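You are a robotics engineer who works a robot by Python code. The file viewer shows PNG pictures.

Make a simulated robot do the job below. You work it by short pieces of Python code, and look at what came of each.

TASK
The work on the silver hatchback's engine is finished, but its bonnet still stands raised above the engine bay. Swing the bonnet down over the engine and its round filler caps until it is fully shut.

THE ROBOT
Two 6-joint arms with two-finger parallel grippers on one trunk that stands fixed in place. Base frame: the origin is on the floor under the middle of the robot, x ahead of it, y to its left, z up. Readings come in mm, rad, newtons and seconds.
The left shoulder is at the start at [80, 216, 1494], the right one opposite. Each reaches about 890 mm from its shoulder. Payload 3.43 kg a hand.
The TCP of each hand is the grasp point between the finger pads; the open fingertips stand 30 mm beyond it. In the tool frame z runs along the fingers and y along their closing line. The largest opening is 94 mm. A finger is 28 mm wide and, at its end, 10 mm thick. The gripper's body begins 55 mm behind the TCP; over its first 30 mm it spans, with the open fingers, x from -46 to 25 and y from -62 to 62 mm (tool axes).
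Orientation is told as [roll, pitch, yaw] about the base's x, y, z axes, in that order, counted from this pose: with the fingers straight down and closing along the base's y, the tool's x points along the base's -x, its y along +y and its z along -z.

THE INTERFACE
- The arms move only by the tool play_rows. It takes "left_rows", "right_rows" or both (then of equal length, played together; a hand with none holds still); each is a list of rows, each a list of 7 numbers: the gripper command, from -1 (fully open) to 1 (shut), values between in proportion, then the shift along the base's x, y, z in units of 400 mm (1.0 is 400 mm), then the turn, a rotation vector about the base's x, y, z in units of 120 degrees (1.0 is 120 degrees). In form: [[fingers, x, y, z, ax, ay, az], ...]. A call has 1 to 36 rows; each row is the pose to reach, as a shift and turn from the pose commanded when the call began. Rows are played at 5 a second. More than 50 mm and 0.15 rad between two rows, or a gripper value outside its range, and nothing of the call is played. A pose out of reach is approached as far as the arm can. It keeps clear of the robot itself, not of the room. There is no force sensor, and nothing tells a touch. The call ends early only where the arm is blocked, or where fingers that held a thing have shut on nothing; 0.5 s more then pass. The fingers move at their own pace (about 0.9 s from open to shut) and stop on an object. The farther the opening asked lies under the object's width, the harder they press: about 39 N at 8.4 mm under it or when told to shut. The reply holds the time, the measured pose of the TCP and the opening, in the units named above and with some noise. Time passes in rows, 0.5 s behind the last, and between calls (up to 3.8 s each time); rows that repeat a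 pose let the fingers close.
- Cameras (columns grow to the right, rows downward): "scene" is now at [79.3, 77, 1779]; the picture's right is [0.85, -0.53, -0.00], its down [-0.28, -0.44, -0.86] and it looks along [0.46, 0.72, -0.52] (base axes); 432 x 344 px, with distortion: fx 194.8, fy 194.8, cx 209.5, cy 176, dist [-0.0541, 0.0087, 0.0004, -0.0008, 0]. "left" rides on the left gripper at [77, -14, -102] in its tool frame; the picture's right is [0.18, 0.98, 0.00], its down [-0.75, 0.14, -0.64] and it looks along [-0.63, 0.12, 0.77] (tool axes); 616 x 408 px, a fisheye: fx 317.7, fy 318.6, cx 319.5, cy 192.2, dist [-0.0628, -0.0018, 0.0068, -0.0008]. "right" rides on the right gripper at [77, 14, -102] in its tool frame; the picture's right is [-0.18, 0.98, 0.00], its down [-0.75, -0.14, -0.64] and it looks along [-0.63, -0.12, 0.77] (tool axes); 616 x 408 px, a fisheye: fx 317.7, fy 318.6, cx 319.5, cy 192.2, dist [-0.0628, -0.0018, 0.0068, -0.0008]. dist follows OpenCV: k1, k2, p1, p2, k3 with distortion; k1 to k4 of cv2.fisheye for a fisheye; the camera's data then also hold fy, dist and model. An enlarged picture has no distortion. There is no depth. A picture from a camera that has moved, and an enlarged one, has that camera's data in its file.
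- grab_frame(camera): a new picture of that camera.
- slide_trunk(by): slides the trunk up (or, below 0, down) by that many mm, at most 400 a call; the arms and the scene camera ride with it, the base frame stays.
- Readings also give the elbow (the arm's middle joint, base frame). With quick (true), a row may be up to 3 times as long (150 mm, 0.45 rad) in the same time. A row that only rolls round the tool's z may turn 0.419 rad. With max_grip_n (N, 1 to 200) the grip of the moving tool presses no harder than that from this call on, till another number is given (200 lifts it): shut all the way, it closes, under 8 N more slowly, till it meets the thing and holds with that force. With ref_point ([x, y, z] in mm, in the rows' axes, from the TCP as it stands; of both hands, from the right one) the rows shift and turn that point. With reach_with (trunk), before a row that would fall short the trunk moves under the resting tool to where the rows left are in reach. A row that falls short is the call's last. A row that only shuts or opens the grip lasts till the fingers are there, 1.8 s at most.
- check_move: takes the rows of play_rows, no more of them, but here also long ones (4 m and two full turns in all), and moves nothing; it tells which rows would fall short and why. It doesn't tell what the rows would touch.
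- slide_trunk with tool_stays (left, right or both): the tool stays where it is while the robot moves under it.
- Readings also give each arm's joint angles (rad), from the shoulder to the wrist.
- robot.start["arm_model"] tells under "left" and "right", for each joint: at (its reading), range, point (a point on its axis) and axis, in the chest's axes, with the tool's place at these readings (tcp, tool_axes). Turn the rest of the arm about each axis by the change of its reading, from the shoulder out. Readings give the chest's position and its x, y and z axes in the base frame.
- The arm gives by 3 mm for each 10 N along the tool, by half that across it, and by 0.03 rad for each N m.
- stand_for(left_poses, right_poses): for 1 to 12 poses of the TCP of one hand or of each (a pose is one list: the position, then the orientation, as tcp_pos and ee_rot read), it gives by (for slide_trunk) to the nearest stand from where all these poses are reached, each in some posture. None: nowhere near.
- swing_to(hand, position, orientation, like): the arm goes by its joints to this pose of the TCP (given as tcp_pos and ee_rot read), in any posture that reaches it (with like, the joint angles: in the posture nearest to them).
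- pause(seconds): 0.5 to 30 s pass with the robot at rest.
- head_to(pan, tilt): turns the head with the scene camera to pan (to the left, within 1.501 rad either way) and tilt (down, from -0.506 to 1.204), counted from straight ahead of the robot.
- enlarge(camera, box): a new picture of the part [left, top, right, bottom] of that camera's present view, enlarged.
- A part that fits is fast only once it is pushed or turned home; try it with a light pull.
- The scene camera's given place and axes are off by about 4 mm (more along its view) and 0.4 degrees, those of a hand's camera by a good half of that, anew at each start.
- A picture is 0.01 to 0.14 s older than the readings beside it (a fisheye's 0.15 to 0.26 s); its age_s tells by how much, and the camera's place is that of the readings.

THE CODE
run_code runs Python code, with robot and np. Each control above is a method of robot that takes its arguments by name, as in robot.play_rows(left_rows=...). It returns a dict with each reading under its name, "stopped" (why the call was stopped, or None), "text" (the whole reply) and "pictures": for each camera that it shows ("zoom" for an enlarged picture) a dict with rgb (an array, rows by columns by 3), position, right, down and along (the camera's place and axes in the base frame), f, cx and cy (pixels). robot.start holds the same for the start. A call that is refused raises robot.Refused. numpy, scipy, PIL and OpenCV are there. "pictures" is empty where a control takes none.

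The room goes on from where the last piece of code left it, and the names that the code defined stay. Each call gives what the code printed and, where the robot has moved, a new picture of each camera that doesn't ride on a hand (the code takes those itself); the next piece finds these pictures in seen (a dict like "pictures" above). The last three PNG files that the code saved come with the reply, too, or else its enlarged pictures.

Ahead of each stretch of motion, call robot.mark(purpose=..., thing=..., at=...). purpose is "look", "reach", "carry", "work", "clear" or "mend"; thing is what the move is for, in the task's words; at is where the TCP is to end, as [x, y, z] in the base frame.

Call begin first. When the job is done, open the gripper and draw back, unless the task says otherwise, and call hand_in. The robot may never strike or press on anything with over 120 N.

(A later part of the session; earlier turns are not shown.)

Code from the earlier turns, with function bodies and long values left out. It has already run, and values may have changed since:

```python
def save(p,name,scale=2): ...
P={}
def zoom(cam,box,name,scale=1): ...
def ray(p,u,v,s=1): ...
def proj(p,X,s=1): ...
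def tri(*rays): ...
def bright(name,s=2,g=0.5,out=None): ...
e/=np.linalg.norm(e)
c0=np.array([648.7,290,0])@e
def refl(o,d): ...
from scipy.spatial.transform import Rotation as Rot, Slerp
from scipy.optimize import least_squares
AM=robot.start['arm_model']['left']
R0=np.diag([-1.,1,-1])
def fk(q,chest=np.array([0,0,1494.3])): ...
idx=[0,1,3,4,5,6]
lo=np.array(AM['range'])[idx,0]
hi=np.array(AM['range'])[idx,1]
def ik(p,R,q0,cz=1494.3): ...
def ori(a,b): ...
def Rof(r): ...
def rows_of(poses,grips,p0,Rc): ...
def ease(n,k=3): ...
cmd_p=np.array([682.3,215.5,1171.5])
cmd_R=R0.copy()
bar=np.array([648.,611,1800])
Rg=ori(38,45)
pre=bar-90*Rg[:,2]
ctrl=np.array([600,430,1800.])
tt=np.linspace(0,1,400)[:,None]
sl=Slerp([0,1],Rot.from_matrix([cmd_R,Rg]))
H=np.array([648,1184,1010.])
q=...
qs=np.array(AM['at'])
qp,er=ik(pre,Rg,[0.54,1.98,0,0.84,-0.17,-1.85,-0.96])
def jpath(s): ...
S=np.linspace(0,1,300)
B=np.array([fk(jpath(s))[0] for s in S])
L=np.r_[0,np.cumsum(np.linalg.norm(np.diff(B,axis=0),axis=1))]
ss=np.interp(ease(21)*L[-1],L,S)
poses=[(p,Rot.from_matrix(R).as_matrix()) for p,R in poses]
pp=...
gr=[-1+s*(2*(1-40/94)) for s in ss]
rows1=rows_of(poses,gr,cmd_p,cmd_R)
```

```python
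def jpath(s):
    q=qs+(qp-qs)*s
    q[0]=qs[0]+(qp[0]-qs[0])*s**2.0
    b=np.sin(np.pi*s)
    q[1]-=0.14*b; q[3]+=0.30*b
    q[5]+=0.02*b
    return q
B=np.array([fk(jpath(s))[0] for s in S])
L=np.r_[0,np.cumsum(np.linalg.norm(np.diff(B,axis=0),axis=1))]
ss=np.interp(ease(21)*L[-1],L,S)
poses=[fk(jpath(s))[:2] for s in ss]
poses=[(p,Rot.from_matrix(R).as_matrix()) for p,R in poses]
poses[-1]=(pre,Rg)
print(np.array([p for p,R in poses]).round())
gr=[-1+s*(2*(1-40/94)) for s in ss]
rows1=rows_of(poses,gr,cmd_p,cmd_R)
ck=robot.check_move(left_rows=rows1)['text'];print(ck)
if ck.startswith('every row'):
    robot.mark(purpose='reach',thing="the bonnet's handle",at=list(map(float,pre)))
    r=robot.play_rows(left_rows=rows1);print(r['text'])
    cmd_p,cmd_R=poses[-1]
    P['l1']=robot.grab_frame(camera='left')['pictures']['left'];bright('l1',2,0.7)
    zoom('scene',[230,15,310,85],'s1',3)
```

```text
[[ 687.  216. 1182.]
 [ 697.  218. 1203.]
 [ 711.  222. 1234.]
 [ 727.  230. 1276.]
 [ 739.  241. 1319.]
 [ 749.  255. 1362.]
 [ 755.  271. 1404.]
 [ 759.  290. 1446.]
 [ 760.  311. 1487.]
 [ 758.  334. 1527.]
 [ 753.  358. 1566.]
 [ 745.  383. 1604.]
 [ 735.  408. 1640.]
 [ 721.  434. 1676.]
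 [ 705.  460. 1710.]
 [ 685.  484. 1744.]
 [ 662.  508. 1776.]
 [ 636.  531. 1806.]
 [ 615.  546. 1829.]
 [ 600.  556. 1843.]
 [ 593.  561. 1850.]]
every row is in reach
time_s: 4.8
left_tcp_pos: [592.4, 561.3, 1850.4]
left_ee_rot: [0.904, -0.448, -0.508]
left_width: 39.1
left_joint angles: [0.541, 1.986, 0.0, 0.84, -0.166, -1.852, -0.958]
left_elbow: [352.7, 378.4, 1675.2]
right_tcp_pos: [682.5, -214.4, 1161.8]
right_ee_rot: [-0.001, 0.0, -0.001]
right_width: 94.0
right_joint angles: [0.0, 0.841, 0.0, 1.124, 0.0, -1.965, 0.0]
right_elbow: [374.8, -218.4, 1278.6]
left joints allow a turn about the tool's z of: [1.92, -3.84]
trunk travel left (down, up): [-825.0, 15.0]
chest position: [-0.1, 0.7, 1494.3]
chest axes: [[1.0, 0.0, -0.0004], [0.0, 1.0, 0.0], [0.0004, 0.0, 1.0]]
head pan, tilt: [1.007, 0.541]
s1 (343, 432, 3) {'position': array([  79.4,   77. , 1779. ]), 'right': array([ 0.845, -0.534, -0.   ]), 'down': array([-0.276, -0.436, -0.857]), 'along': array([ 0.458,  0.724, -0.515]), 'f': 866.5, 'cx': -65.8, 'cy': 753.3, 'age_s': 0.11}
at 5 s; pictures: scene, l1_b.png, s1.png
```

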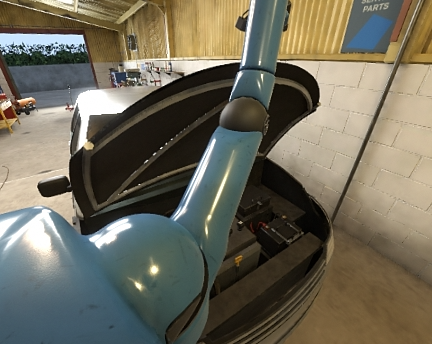

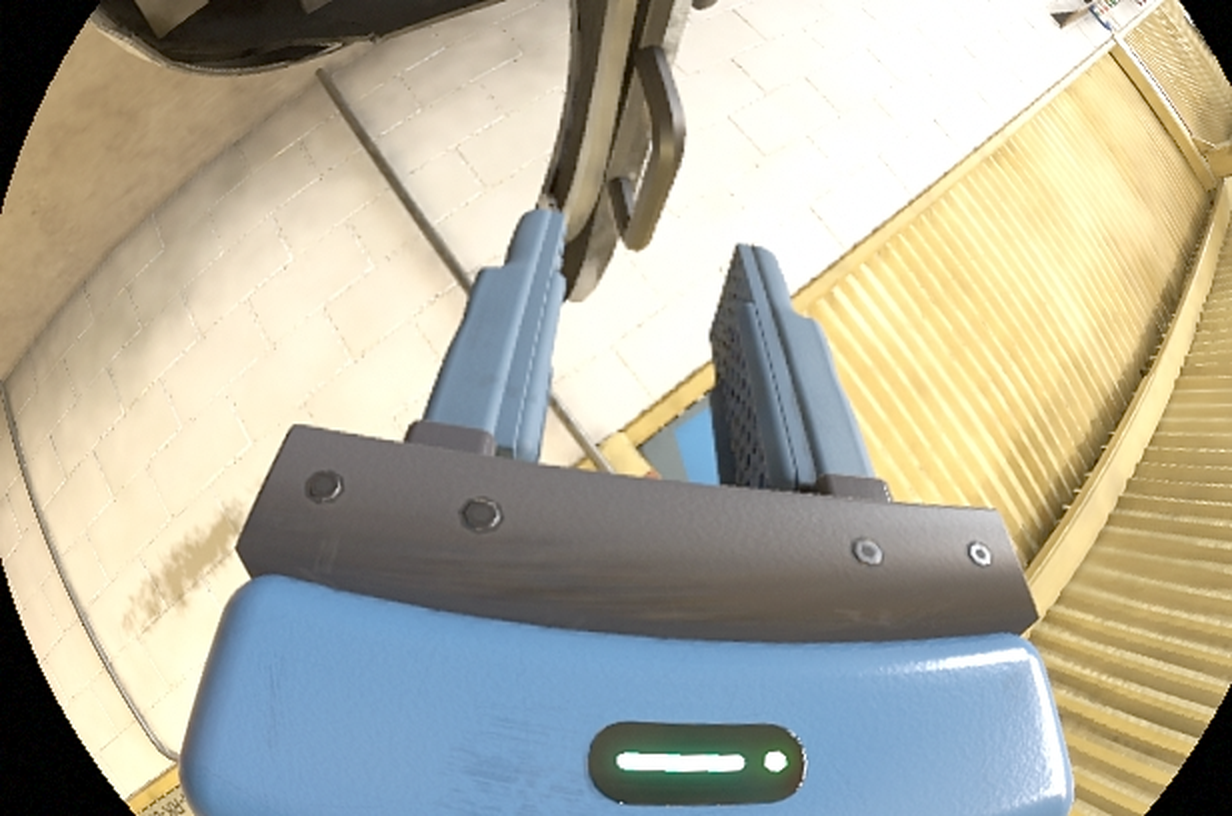

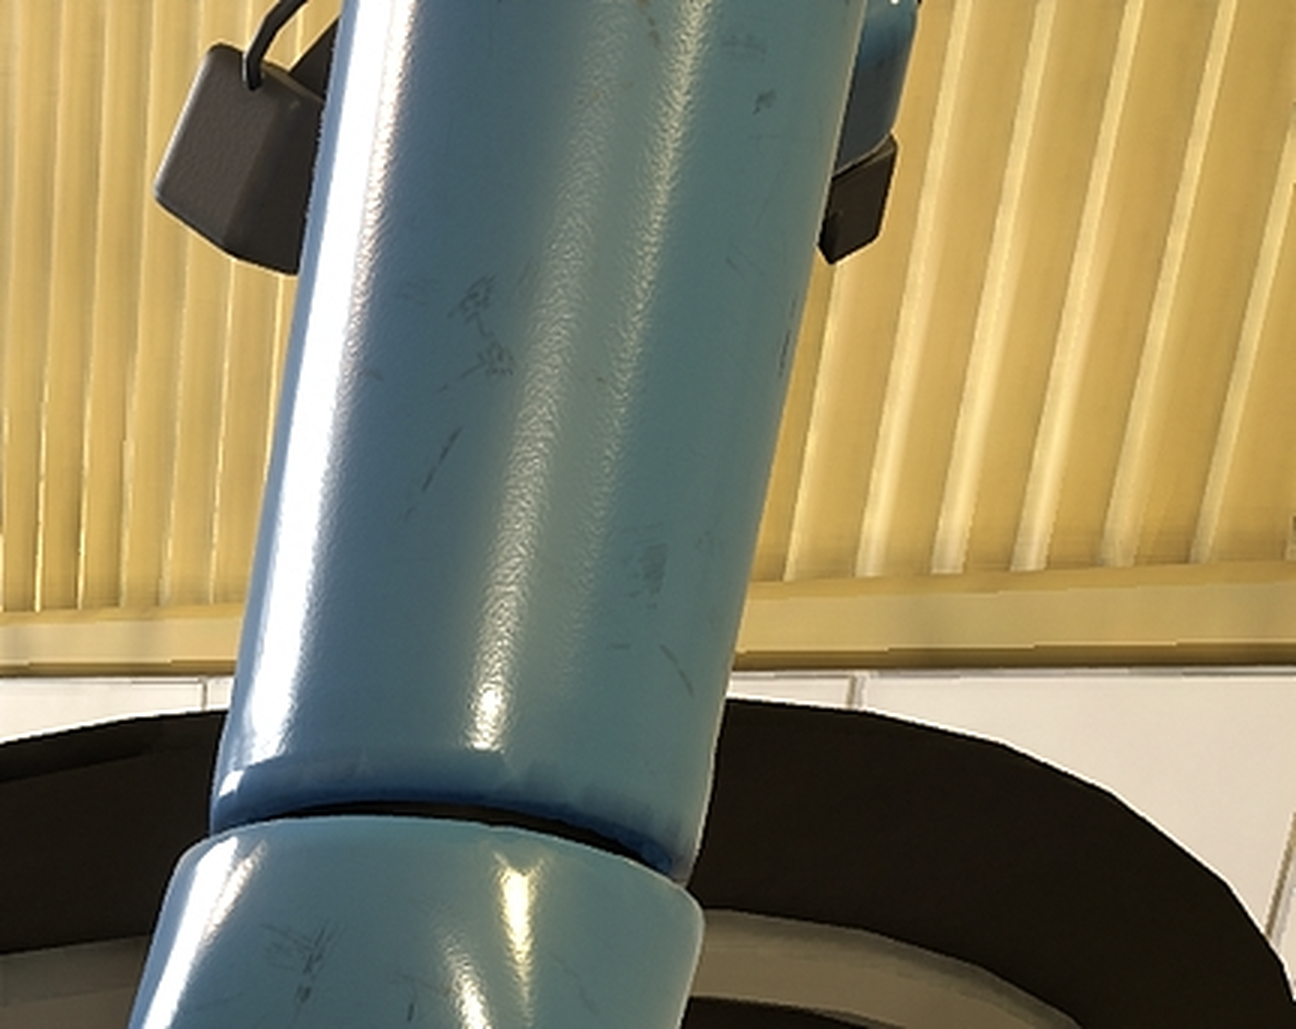

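```python
zoom('left',[255,5,385,135],'zl_h',2);bright('zl_h',2,0.6)
print(proj('zl_h',[bar,[684,611,1800],[612,611,1800],[688,622,1773],[608,622,1773]],2))
```

```text
zl_h (616, 616, 3) {'position': array([ 470.5,  528.6, 1863.6]), 'right': array([-0.144,  0.774,  0.617]), 'down': array([ 0.197, -0.589,  0.784]), 'along': array([ 0.97 ,  0.235, -0.068]), 'f': 1186.6, 'cx': 305.4, 'cy': 831.5, 'age_s': 0.198}
[[ 598.415  895.793]
 [ 547.035 1085.073]
 [ 672.095  624.363]
 [ 462.592  838.475]
 [ 560.5    209.753]]
at 5 s; pictures: zl_h.png, zl_h_b.png
```

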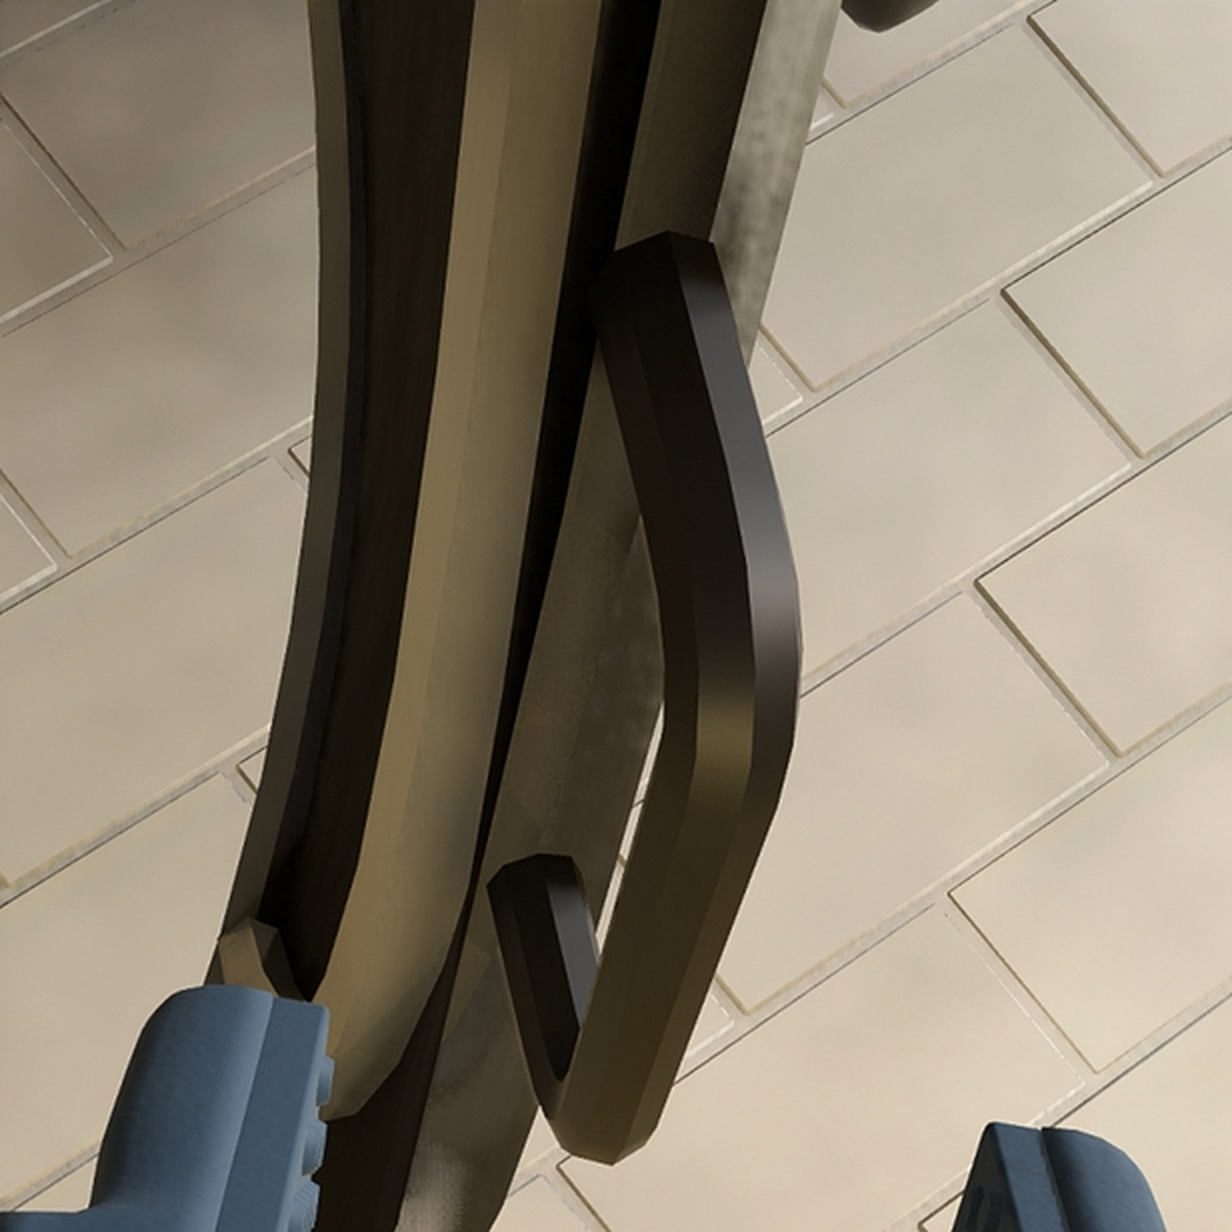

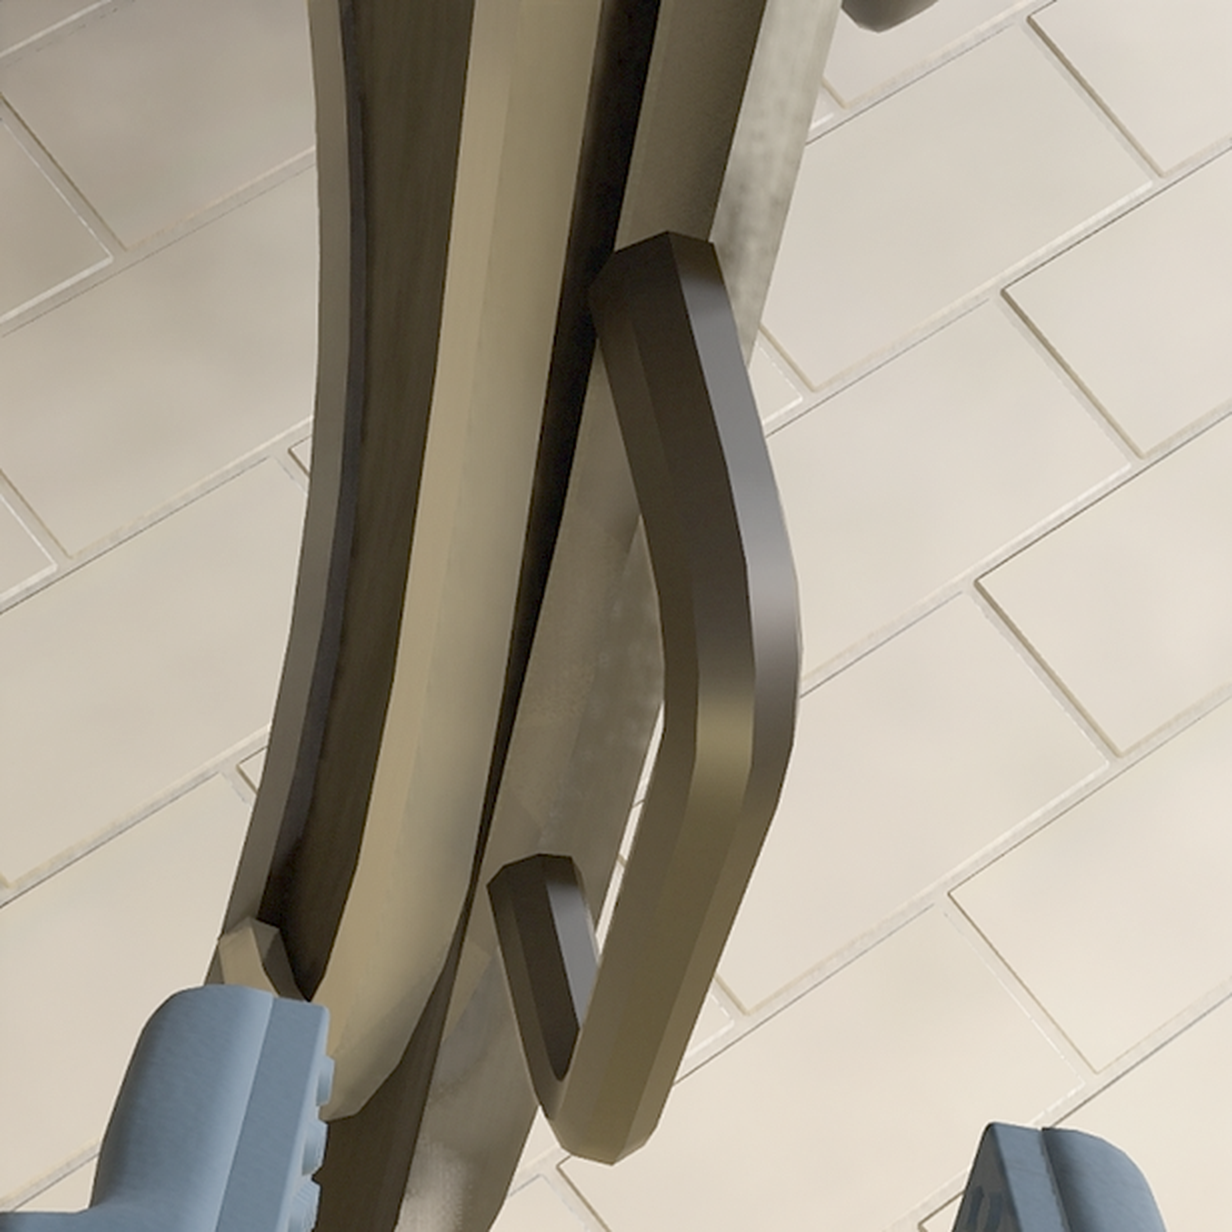

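```python
res={}
for n,a,b in [('near corner',(733,640),(440,455)),('far corner',(600,1112),(918,460)),('near foot',(657,280),(305,730)),('far foot',(535,885),(832,722))]:
    X,er=tri(ray('zl_h',*a,2),ray('z_h2',*b,3));res[n]=X;print(n,X,er)
# symmetric reconstruction from the hand camera alone
print(tri(ray('zl_h',600,1112,2),refl(*ray('zl_h',733,640,2))))
print(tri(ray('zl_h',535,885,2),refl(*ray('zl_h',657,280,2))))
print(tri(ray('zl_h',540,854,2),refl(*ray('zl_h',669,231,2))))
o,d=ray('zl_h',677,920,2);print('bar at x=648',o+d*(648-o[0])/d[0])
o,d1=ray('zl_h',616,920,2);o,d2=ray('zl_h',733,920,2);print(o+d1*(648-o[0])/d1[0],o+d2*(648-o[0])/d2[0])
print('frame tip',tri(ray('zl_h',248,935,2),ray('z_rfc',837,721,3)))
```

```text
near corner [ 621.272  620.015 1798.754] [0.6, 0.6]
far corner [ 692.52   618.463 1800.74 ] [2.4, 2.4]
near foot [ 618.172  632.062 1774.175] [0.6, 0.6]
far foot [ 698.726  631.031 1775.573] [1.7, 1.7]
(array([ 684.591,  613.409, 1804.487]), [0.6, 0.6])
(array([ 687.192,  624.437, 1781.247]), [0.2, 0.2])
(array([ 687.553,  627.219, 1778.805]), [0.1, 0.1])
bar at x=648 [ 648.     615.114 1805.387]
[ 648.     610.873 1802.522] [ 648.     619.039 1808.037]
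frame tip (array([1260.19 ,  757.257, 1545.276]), [29.2, 29.2])
at 5 s; pictures: none, as the robot has not moved
```

```python
bar=np.array([648.5,615.2,1805.0])
SB=13.
gp=bar-SB*Rg[:,2]
ss=ease(6,2)
poses=[(cmd_p+(gp-cmd_p)*s,Rg) for s in ss]
gw=lambda w:1-2*w/94
gr=[gw(40-8*s) for s in ss]
poses.append(poses[-1]);gr.append(1)
rows=rows_of(poses,gr,cmd_p,cmd_R)
ck=robot.check_move(left_rows=rows)['text'];print(ck)
if ck.startswith('every row'):
    robot.mark(purpose='reach',thing="the bonnet's handle",at=list(map(float,gp)))
    r=robot.play_rows(left_rows=rows);print(r['text'])
    cmd_p,cmd_R=poses[-1];print(cmd_p)
    P['l2']=robot.grab_frame(camera='left')['pictures']['left'];bright('l2',2,0.7)
    zoom('left',[240,20,420,200],'zl_g',2)
```

```text
every row is in reach
time_s: 6.9
left_tcp_pos: [639.5, 605.3, 1812.8]
left_ee_rot: [0.9, -0.447, -0.504]
left_width: 13.2
left_joint angles: [0.569, 2.002, 0.0, 0.576, -0.136, -1.609, -0.934]
left_elbow: [344.1, 385.4, 1679.5]
right_tcp_pos: [682.2, -215.2, 1162.0]
right_ee_rot: [-0.001, 0.0, -0.001]
right_width: 94.0
right_joint angles: [-0.002, 0.843, 0.0, 1.122, 0.0, -1.965, 0.0]
right_elbow: [374.8, -218.4, 1278.6]
left joints allow a turn about the tool's z of: [1.92, -3.84]
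trunk travel left (down, up): [-825.0, 15.0]
chest position: [-0.4, -1.3, 1493.5]
chest axes: [[1.0, -0.0002, 0.0], [0.0002, 1.0, 0.0008], [0.0, -0.0008, 1.0]]
head pan, tilt: [1.007, 0.541]
[ 640.496  607.956 1812.244]
zl_g (616, 616, 3) {'position': array([ 514.8,  572.6, 1826.1]), 'right': array([-0.14 ,  0.776,  0.615]), 'down': array([ 0.202, -0.586,  0.785]), 'along': array([ 0.969,  0.234, -0.075]), 'f': 916.7, 'cx': 268.9, 'cy': 592.5, 'age_s': 0.22}
at 7 s; pictures: scene, l2_b.png, zl_g.png
```

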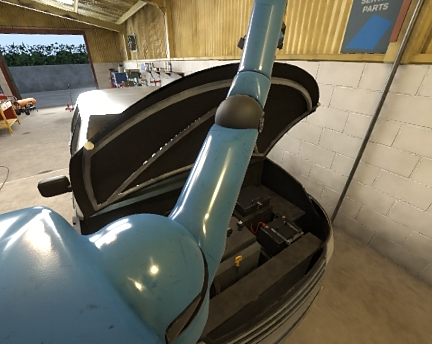

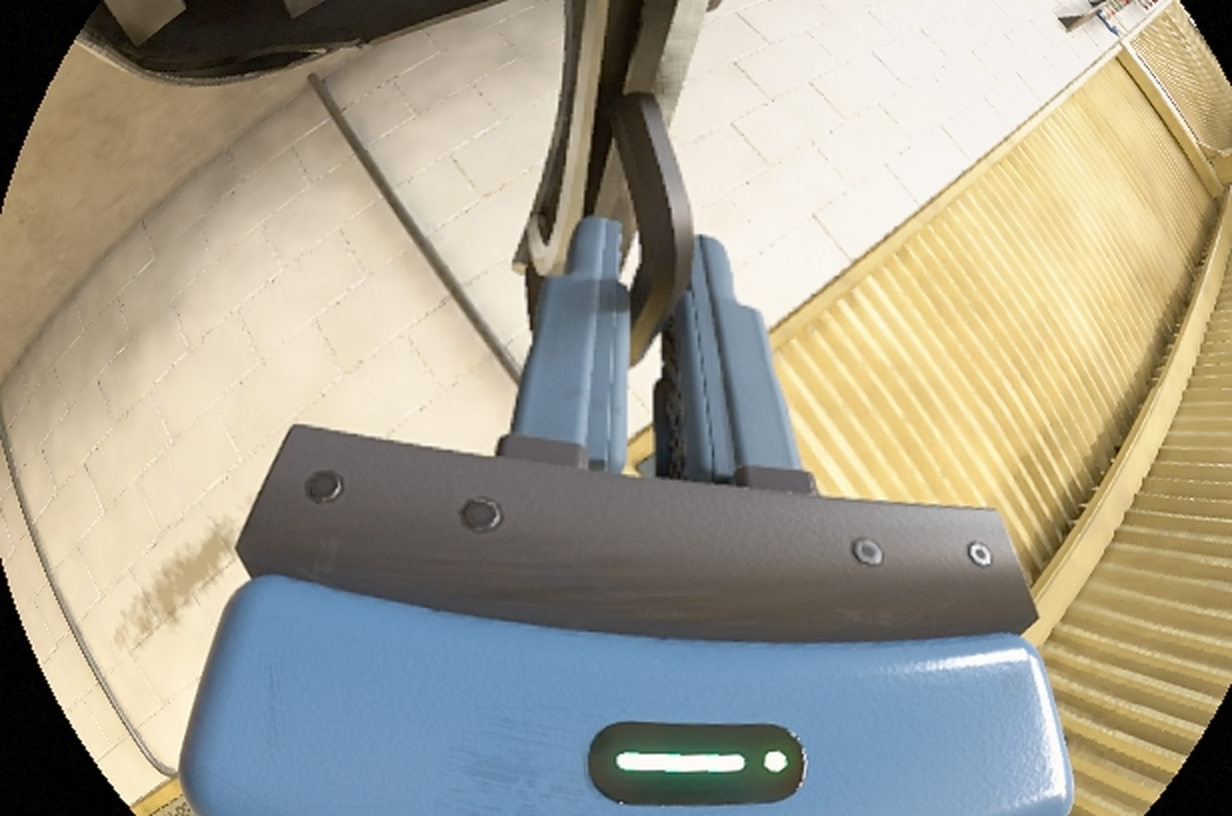

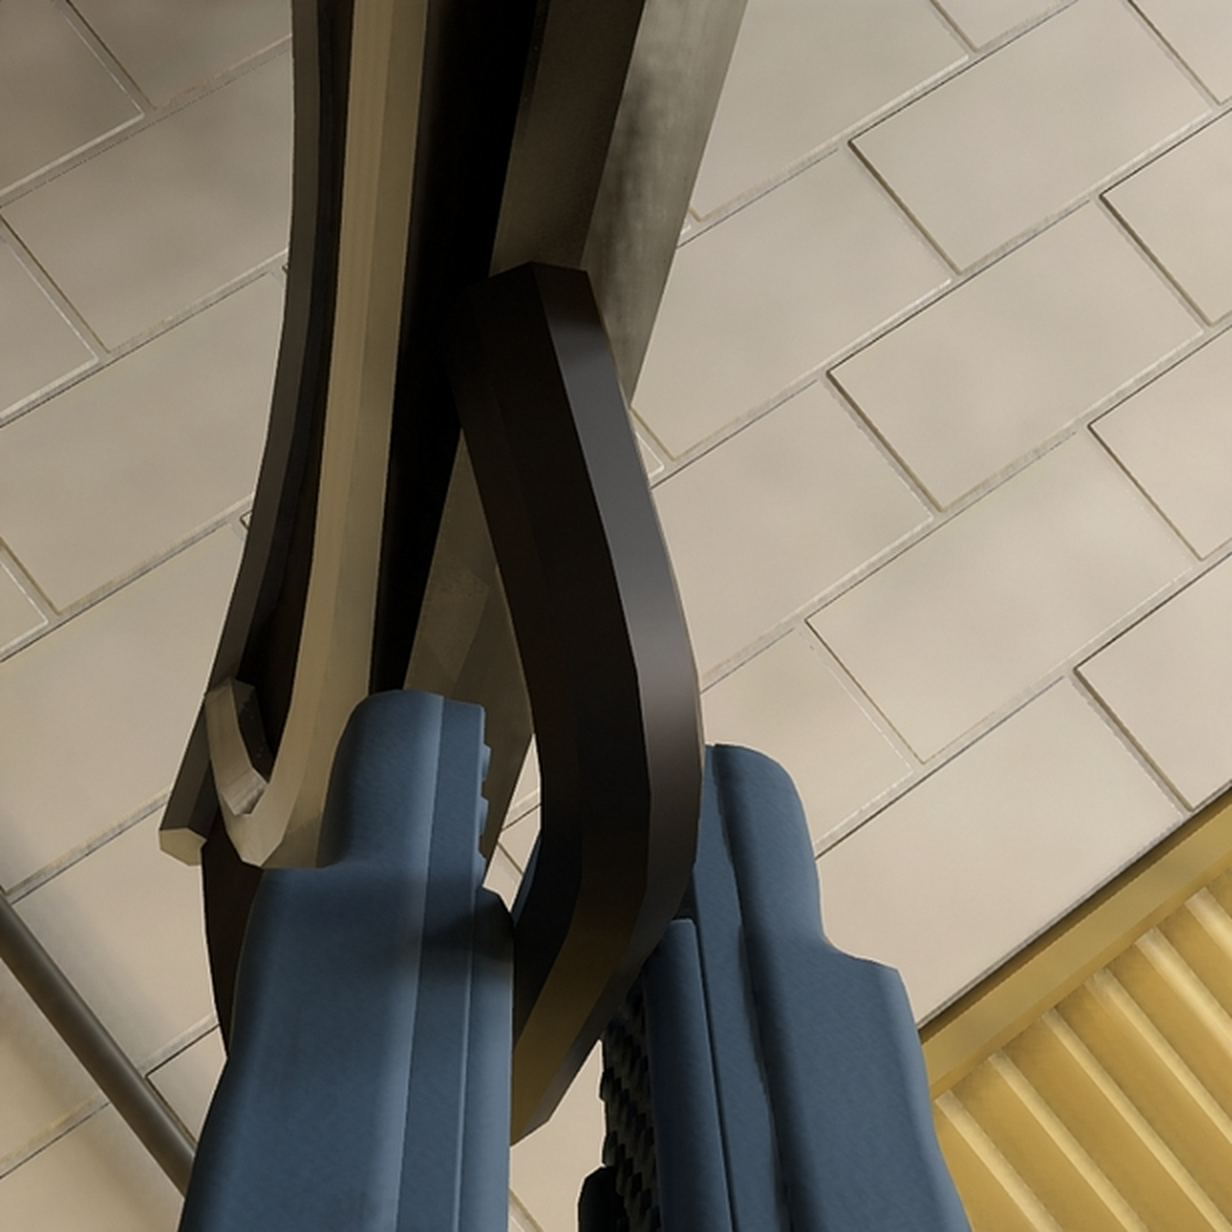

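```python
ea=np.array([1.,0,0])
def beta(th): return np.interp(th,[0,40,65,75],[45,25,20,20])
def arcpose(th,H,b0,th0=0):
    b=H+Rot.from_rotvec(ea*np.radians(th-th0)).apply(b0-H)
    R=ori(38,beta(th))
    return b-SB*R[:,2],R
H=np.array([648.5,1184,992.])
ths=12*ease(9,2)
poses=[arcpose(t,H,bar) for t in ths]
rows=rows_of(poses,[1]*len(poses),cmd_p,cmd_R)
ck=robot.check_move(left_rows=rows)['text'];print(ck)
if ck.startswith('every row'):
    robot.mark(purpose='work',thing="the bonnet",at=list(map(float,poses[-1][0])))
    r=robot.play_rows(left_rows=rows);print(r['text'])
    cmd_p,cmd_R=poses[-1];print(cmd_p,np.array(r['left_tcp_pos'])-cmd_p)
    zoom('left',[240,20,420,200],'zl_g2',2)
    zoom('scene',[60,185,120,235],'z_lc2',3)
    zoom('scene',[245,140,290,176],'z_rc2',3)
    bright('zl_g2',2,0.7);bright('z_lc2',3,0.45);bright('z_rc2',3,0.45)
```

```text
every row is in reach
time_s: 9.1
left_tcp_pos: [639.3, 454.8, 1678.4]
left_ee_rot: [1.011, -0.398, -0.547]
left_width: 12.7
left_joint angles: [0.25, 1.403, 0.0, 1.588, -0.501, -1.951, -1.03]
left_elbow: [429.3, 305.8, 1468.6]
right_tcp_pos: [683.0, -214.9, 1163.0]
right_ee_rot: [-0.002, 0.0, -0.001]
right_width: 94.0
right_joint angles: [0.0, 0.843, 0.0, 1.122, 0.0, -1.965, 0.0]
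right_elbow: [374.8, -218.4, 1278.6]
left joints allow a turn about the tool's z of: [1.92, -4.014]
trunk travel left (down, up): [-825.0, 15.0]
chest position: [-1.6, 1.5, 1493.2]
chest axes: [[1.0, 0.0001, 0.0004], [-0.0001, 1.0, -0.0012], [-0.0004, 0.0012, 1.0]]
head pan, tilt: [1.007, 0.541]
[ 640.496  450.636 1675.421] [-1.196  4.164  2.979]
zl_g2 (616, 616, 3) {'position': array([ 515.4,  419. , 1686.8]), 'right': array([-0.15 ,  0.701,  0.698]), 'down': array([ 0.196, -0.671,  0.716]), 'along': array([ 0.969,  0.244, -0.037]), 'f': 916.7, 'cx': 268.9, 'cy': 592.5, 'age_s': 0.215}
z_lc2 (343, 432, 3) {'position': array([  78.1,   79. , 1778.9]), 'right': array([ 0.845, -0.534,  0.001]), 'down': array([-0.275, -0.437, -0.857]), 'along': array([ 0.458,  0.724, -0.516]), 'f': 1286.3, 'cx': 1024.5, 'cy': -59.9, 'age_s': 0.128}
z_rc2 (343, 432, 3) {'position': array([  78.1,   79. , 1778.9]), 'right': array([ 0.845, -0.534,  0.001]), 'down': array([-0.275, -0.437, -0.857]), 'along': array([ 0.458,  0.724, -0.516]), 'f': 1832.1, 'cx': -334.4, 'cy': 343.0, 'age_s': 0.128}
at 9 s; pictures: scene, zl_g2_b.png, z_lc2_b.png, z_rc2_b.png
```

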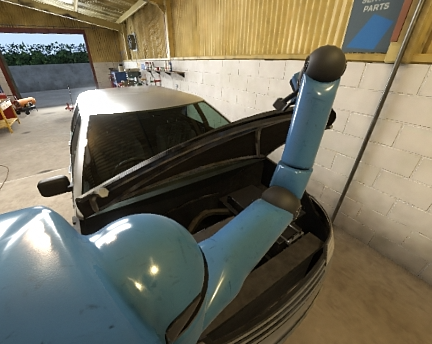

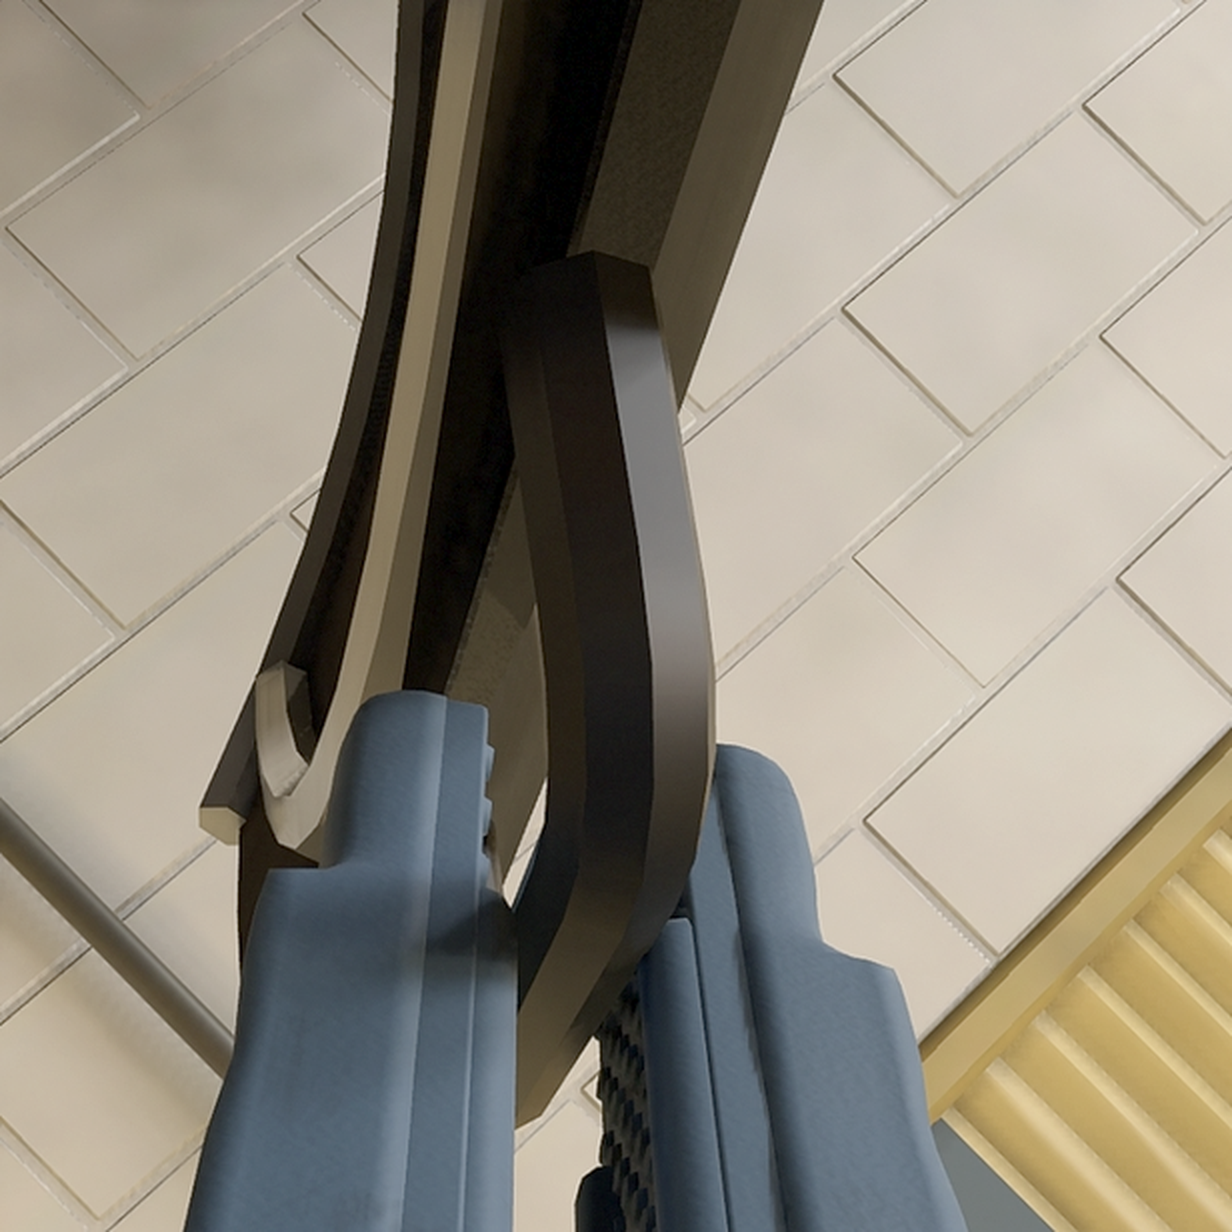

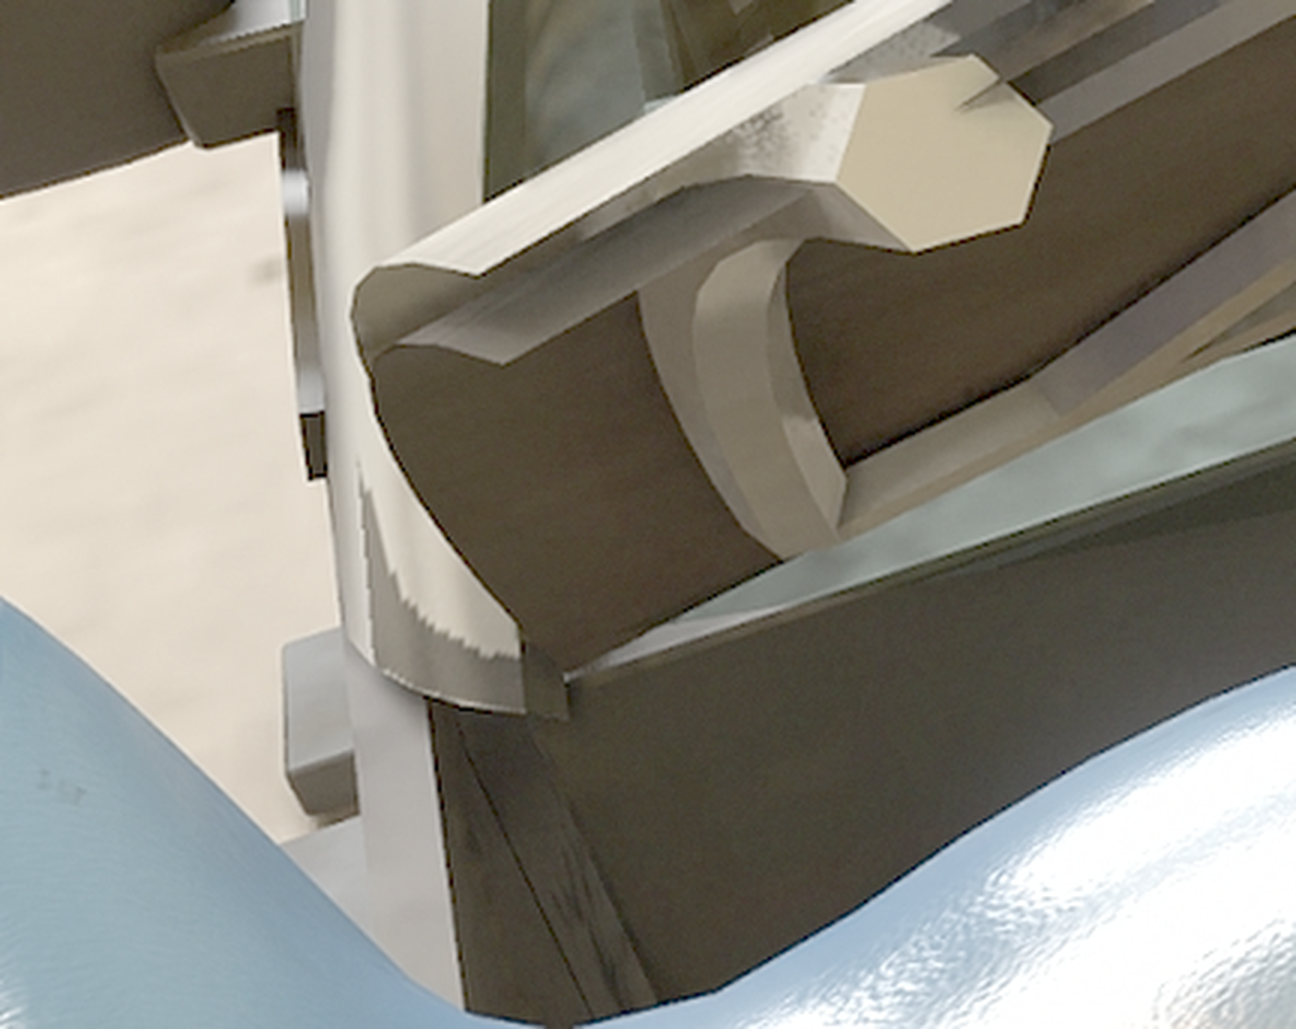

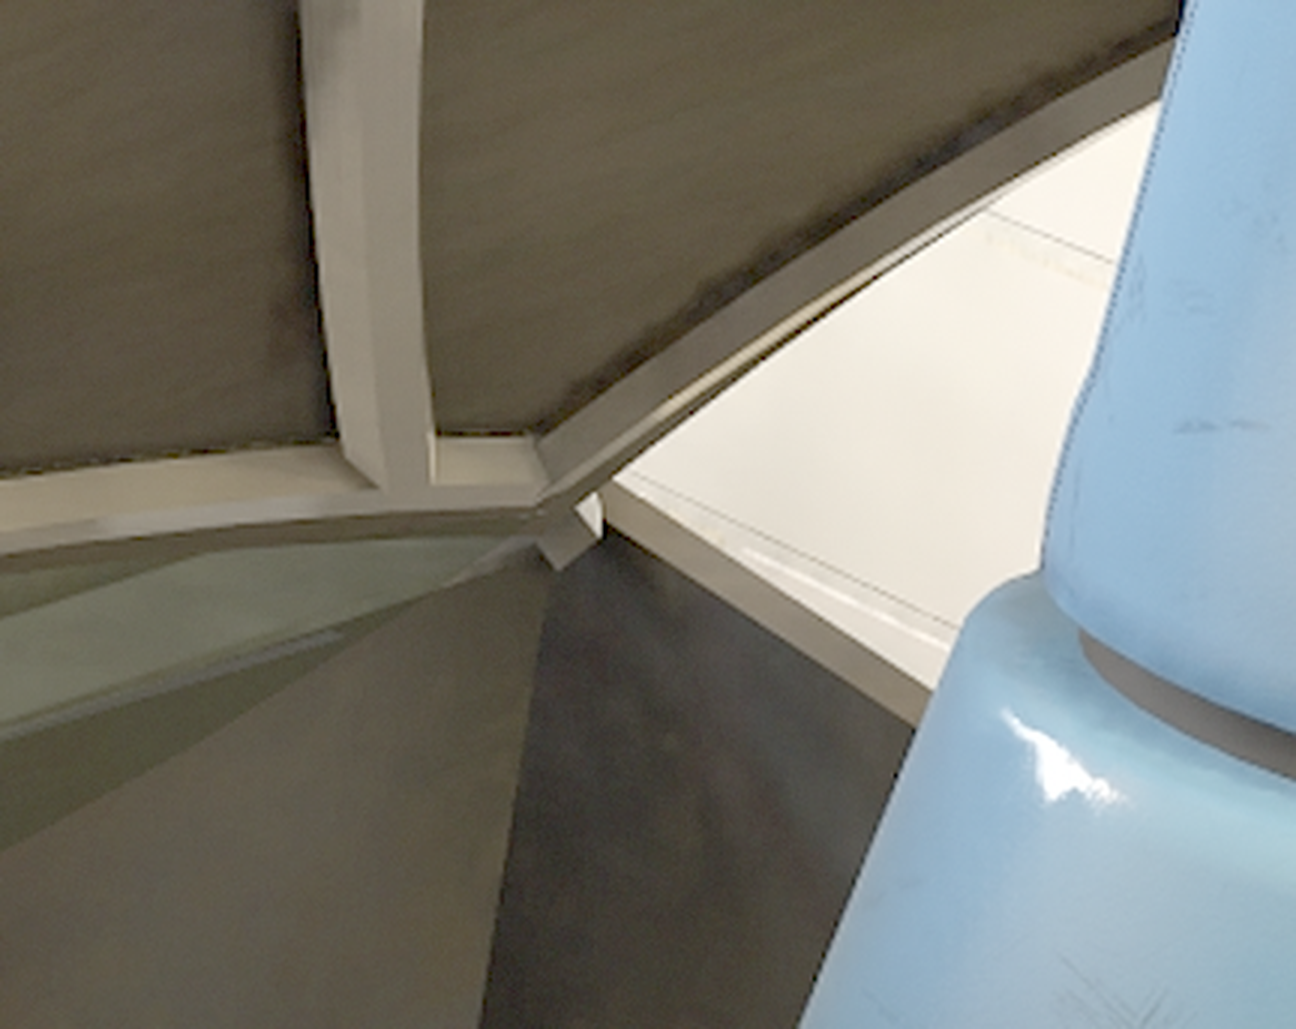

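```python
A=[tri(ray('z_rc',506,391,3),refl(*ray('z_lc',824,412,3)))[0],tri(ray('z_rc',522,466,3),refl(*ray('z_lc',812,514,3)))[0]]
Bp=[tri(ray('z_rc2',533,436,3),refl(*ray('z_lc2',846,467,3)))[0],tri(ray('z_rc2',537,503,3),refl(*ray('z_lc2',835,548,3)))[0]]
st0=tri(ray('z_rc',555,572,3),refl(*ray('z_lc',566,722,3)))[0];st1=tri(ray('z_rc2',559,570,3),refl(*ray('z_lc2',568,719,3)))[0]
print(A,Bp,st0,st1)
b0=np.array([639.5,605.3,1812.8])+SB*Rof([0.9,-0.447,-0.504])[:,2]
b1=np.array(r['left_tcp_pos'])+(SB+.6)*Rof(r['left_ee_rot'])[:,2]
tip0=tri(ray('z_rfc',837,721,3),refl(*ray('z_lfc',405,680,3)))[0];print(tip0)
def resid(x):
    Hh=np.array([648,x[0],x[1]]);Rr=Rot.from_rotvec(e*x[2])
    T=lambda p:Hh+Rr.apply(p-Hh)
    out=list((T(b0)-b1)[1:]/1.0)
    for a,b in zip(A,Bp):
        d=(T(a)-(b-(st1-st0)))
        out+=[d@np.array([0,.555,.832])/0.4,d@np.array([0,.832,-.555])/1.0]
    mir=tip0-2*(tip0@e-c0)*e
    o,d=ray('z_lc2',943,153,3);out+=list(np.cross(T(mir)-o,d)/2)
    return out
s=least_squares(resid,[1184,1000,0.2]);print(s.x,np.degrees(s.x[2]),np.array(s.fun),np.sqrt(np.diag(np.linalg.inv(s.jac.T@s.jac))))
print(b0,b1,np.hypot(*(b1[1:]-s.x[:2])))
```

```text
[array([1295.14 , 1134.816, 1077.811]), array([1306.648, 1133.13 , 1048.794])] [array([1294.791, 1122.711, 1066.326]), array([1304.535, 1125.104, 1039.84 ])] [1387.376 1182.099  970.86 ] [1387.175 1181.984  971.162]
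[1233.517  715.591 1568.704]
[1179.392 1012.437    0.206] 11.814036656186651 [-1.019  0.915  1.003 -0.742 -1.086  2.097 -0.024  0.048  0.08 ] [2.097 2.42  0.001]
[ 647.477  612.53  1805.513] [ 647.685  463.187 1671.743] 973.4644856532242
at 9 s; pictures: none, as the robot has not moved
```

```python
H=np.array([648.5,1181,1016.])
bc=cmd_p+SB*cmd_R[:,2]
ths=12+37*ease(21,3)
poses=[arcpose(t,H,bc,12) for t in ths]
rows=rows_of(poses,[1]*len(poses),cmd_p,cmd_R)
ck=robot.check_move(left_rows=rows)['text'];print(ck)
def dev(r):
    d=np.array(r['left_tcp_pos'])-cmd_p
    b=cmd_p+SB*cmd_R[:,2];u=b-H;u[0]=0;u/=np.linalg.norm(u);t=np.array([0,u[2],-u[1]])
    print('cmd',cmd_p,'dev',d,'radial',round(d@u,1),'tang(up)',round(d@t,1),'rot',Rot.from_matrix(Rof(r['left_ee_rot'])@cmd_R.T).as_rotvec())
if ck.startswith('every row'):
    robot.mark(purpose='work',thing="the bonnet",at=list(map(float,poses[-1][0])))
    r=robot.play_rows(left_rows=rows);print(r['text'])
    cmd_p,cmd_R=poses[-1];dev(r)
    zoom('left',[240,20,420,200],'zl_g3',2)
    P['sc3']=robot.grab_frame(camera='scene')['pictures']['scene']
    P['r3']=robot.grab_frame(camera='right')['pictures']['right']
    bright('zl_g3',2,0.7);bright('sc3',3,0.8);bright('r3',2,0.8)
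```

```text
every row is in reach
time_s: 13.7
left_tcp_pos: [640.0, 201.5, 1110.1]
left_ee_rot: [1.256, -0.237, -0.625]
left_width: 9.6
left_joint angles: [-0.36, 0.305, 0.0, 1.419, -1.201, -1.299, -0.009]
left_elbow: [214.8, 165.2, 1160.1]
right_tcp_pos: [680.6, -217.2, 1163.7]
right_ee_rot: [-0.001, -0.002, -0.001]
right_width: 94.0
right_joint angles: [0.0, 0.841, 0.0, 1.124, 0.0, -1.965, 0.0]
right_elbow: [376.1, -217.7, 1282.9]
left joints allow a turn about the tool's z of: [2.967, -2.967]
trunk travel left (down, up): [-825.0, 15.0]
chest position: [-1.2, -0.1, 1494.6]
chest axes: [[1.0, -0.0001, 0.0012], [0.0001, 1.0, 0.0008], [-0.0012, -0.0008, 1.0]]
head pan, tilt: [1.007, 0.541]
cmd [ 640.496  201.678 1106.771] dev [-0.496 -0.178  3.329] radial 0.5 tang(up) 3.3 rot [0.013 0.    0.   ]
zl_g3 (616, 616, 3) {'position': array([ 515.8,  163.8, 1108.8]), 'right': array([-0.146,  0.481,  0.865]), 'down': array([ 0.199, -0.842,  0.502]), 'along': array([0.969, 0.245, 0.028]), 'f': 916.7, 'cx': 268.9, 'cy': 592.5, 'age_s': 0.206}
at 14 s; pictures: scene, zl_g3_b.png, sc3_b.png, r3_b.png
```

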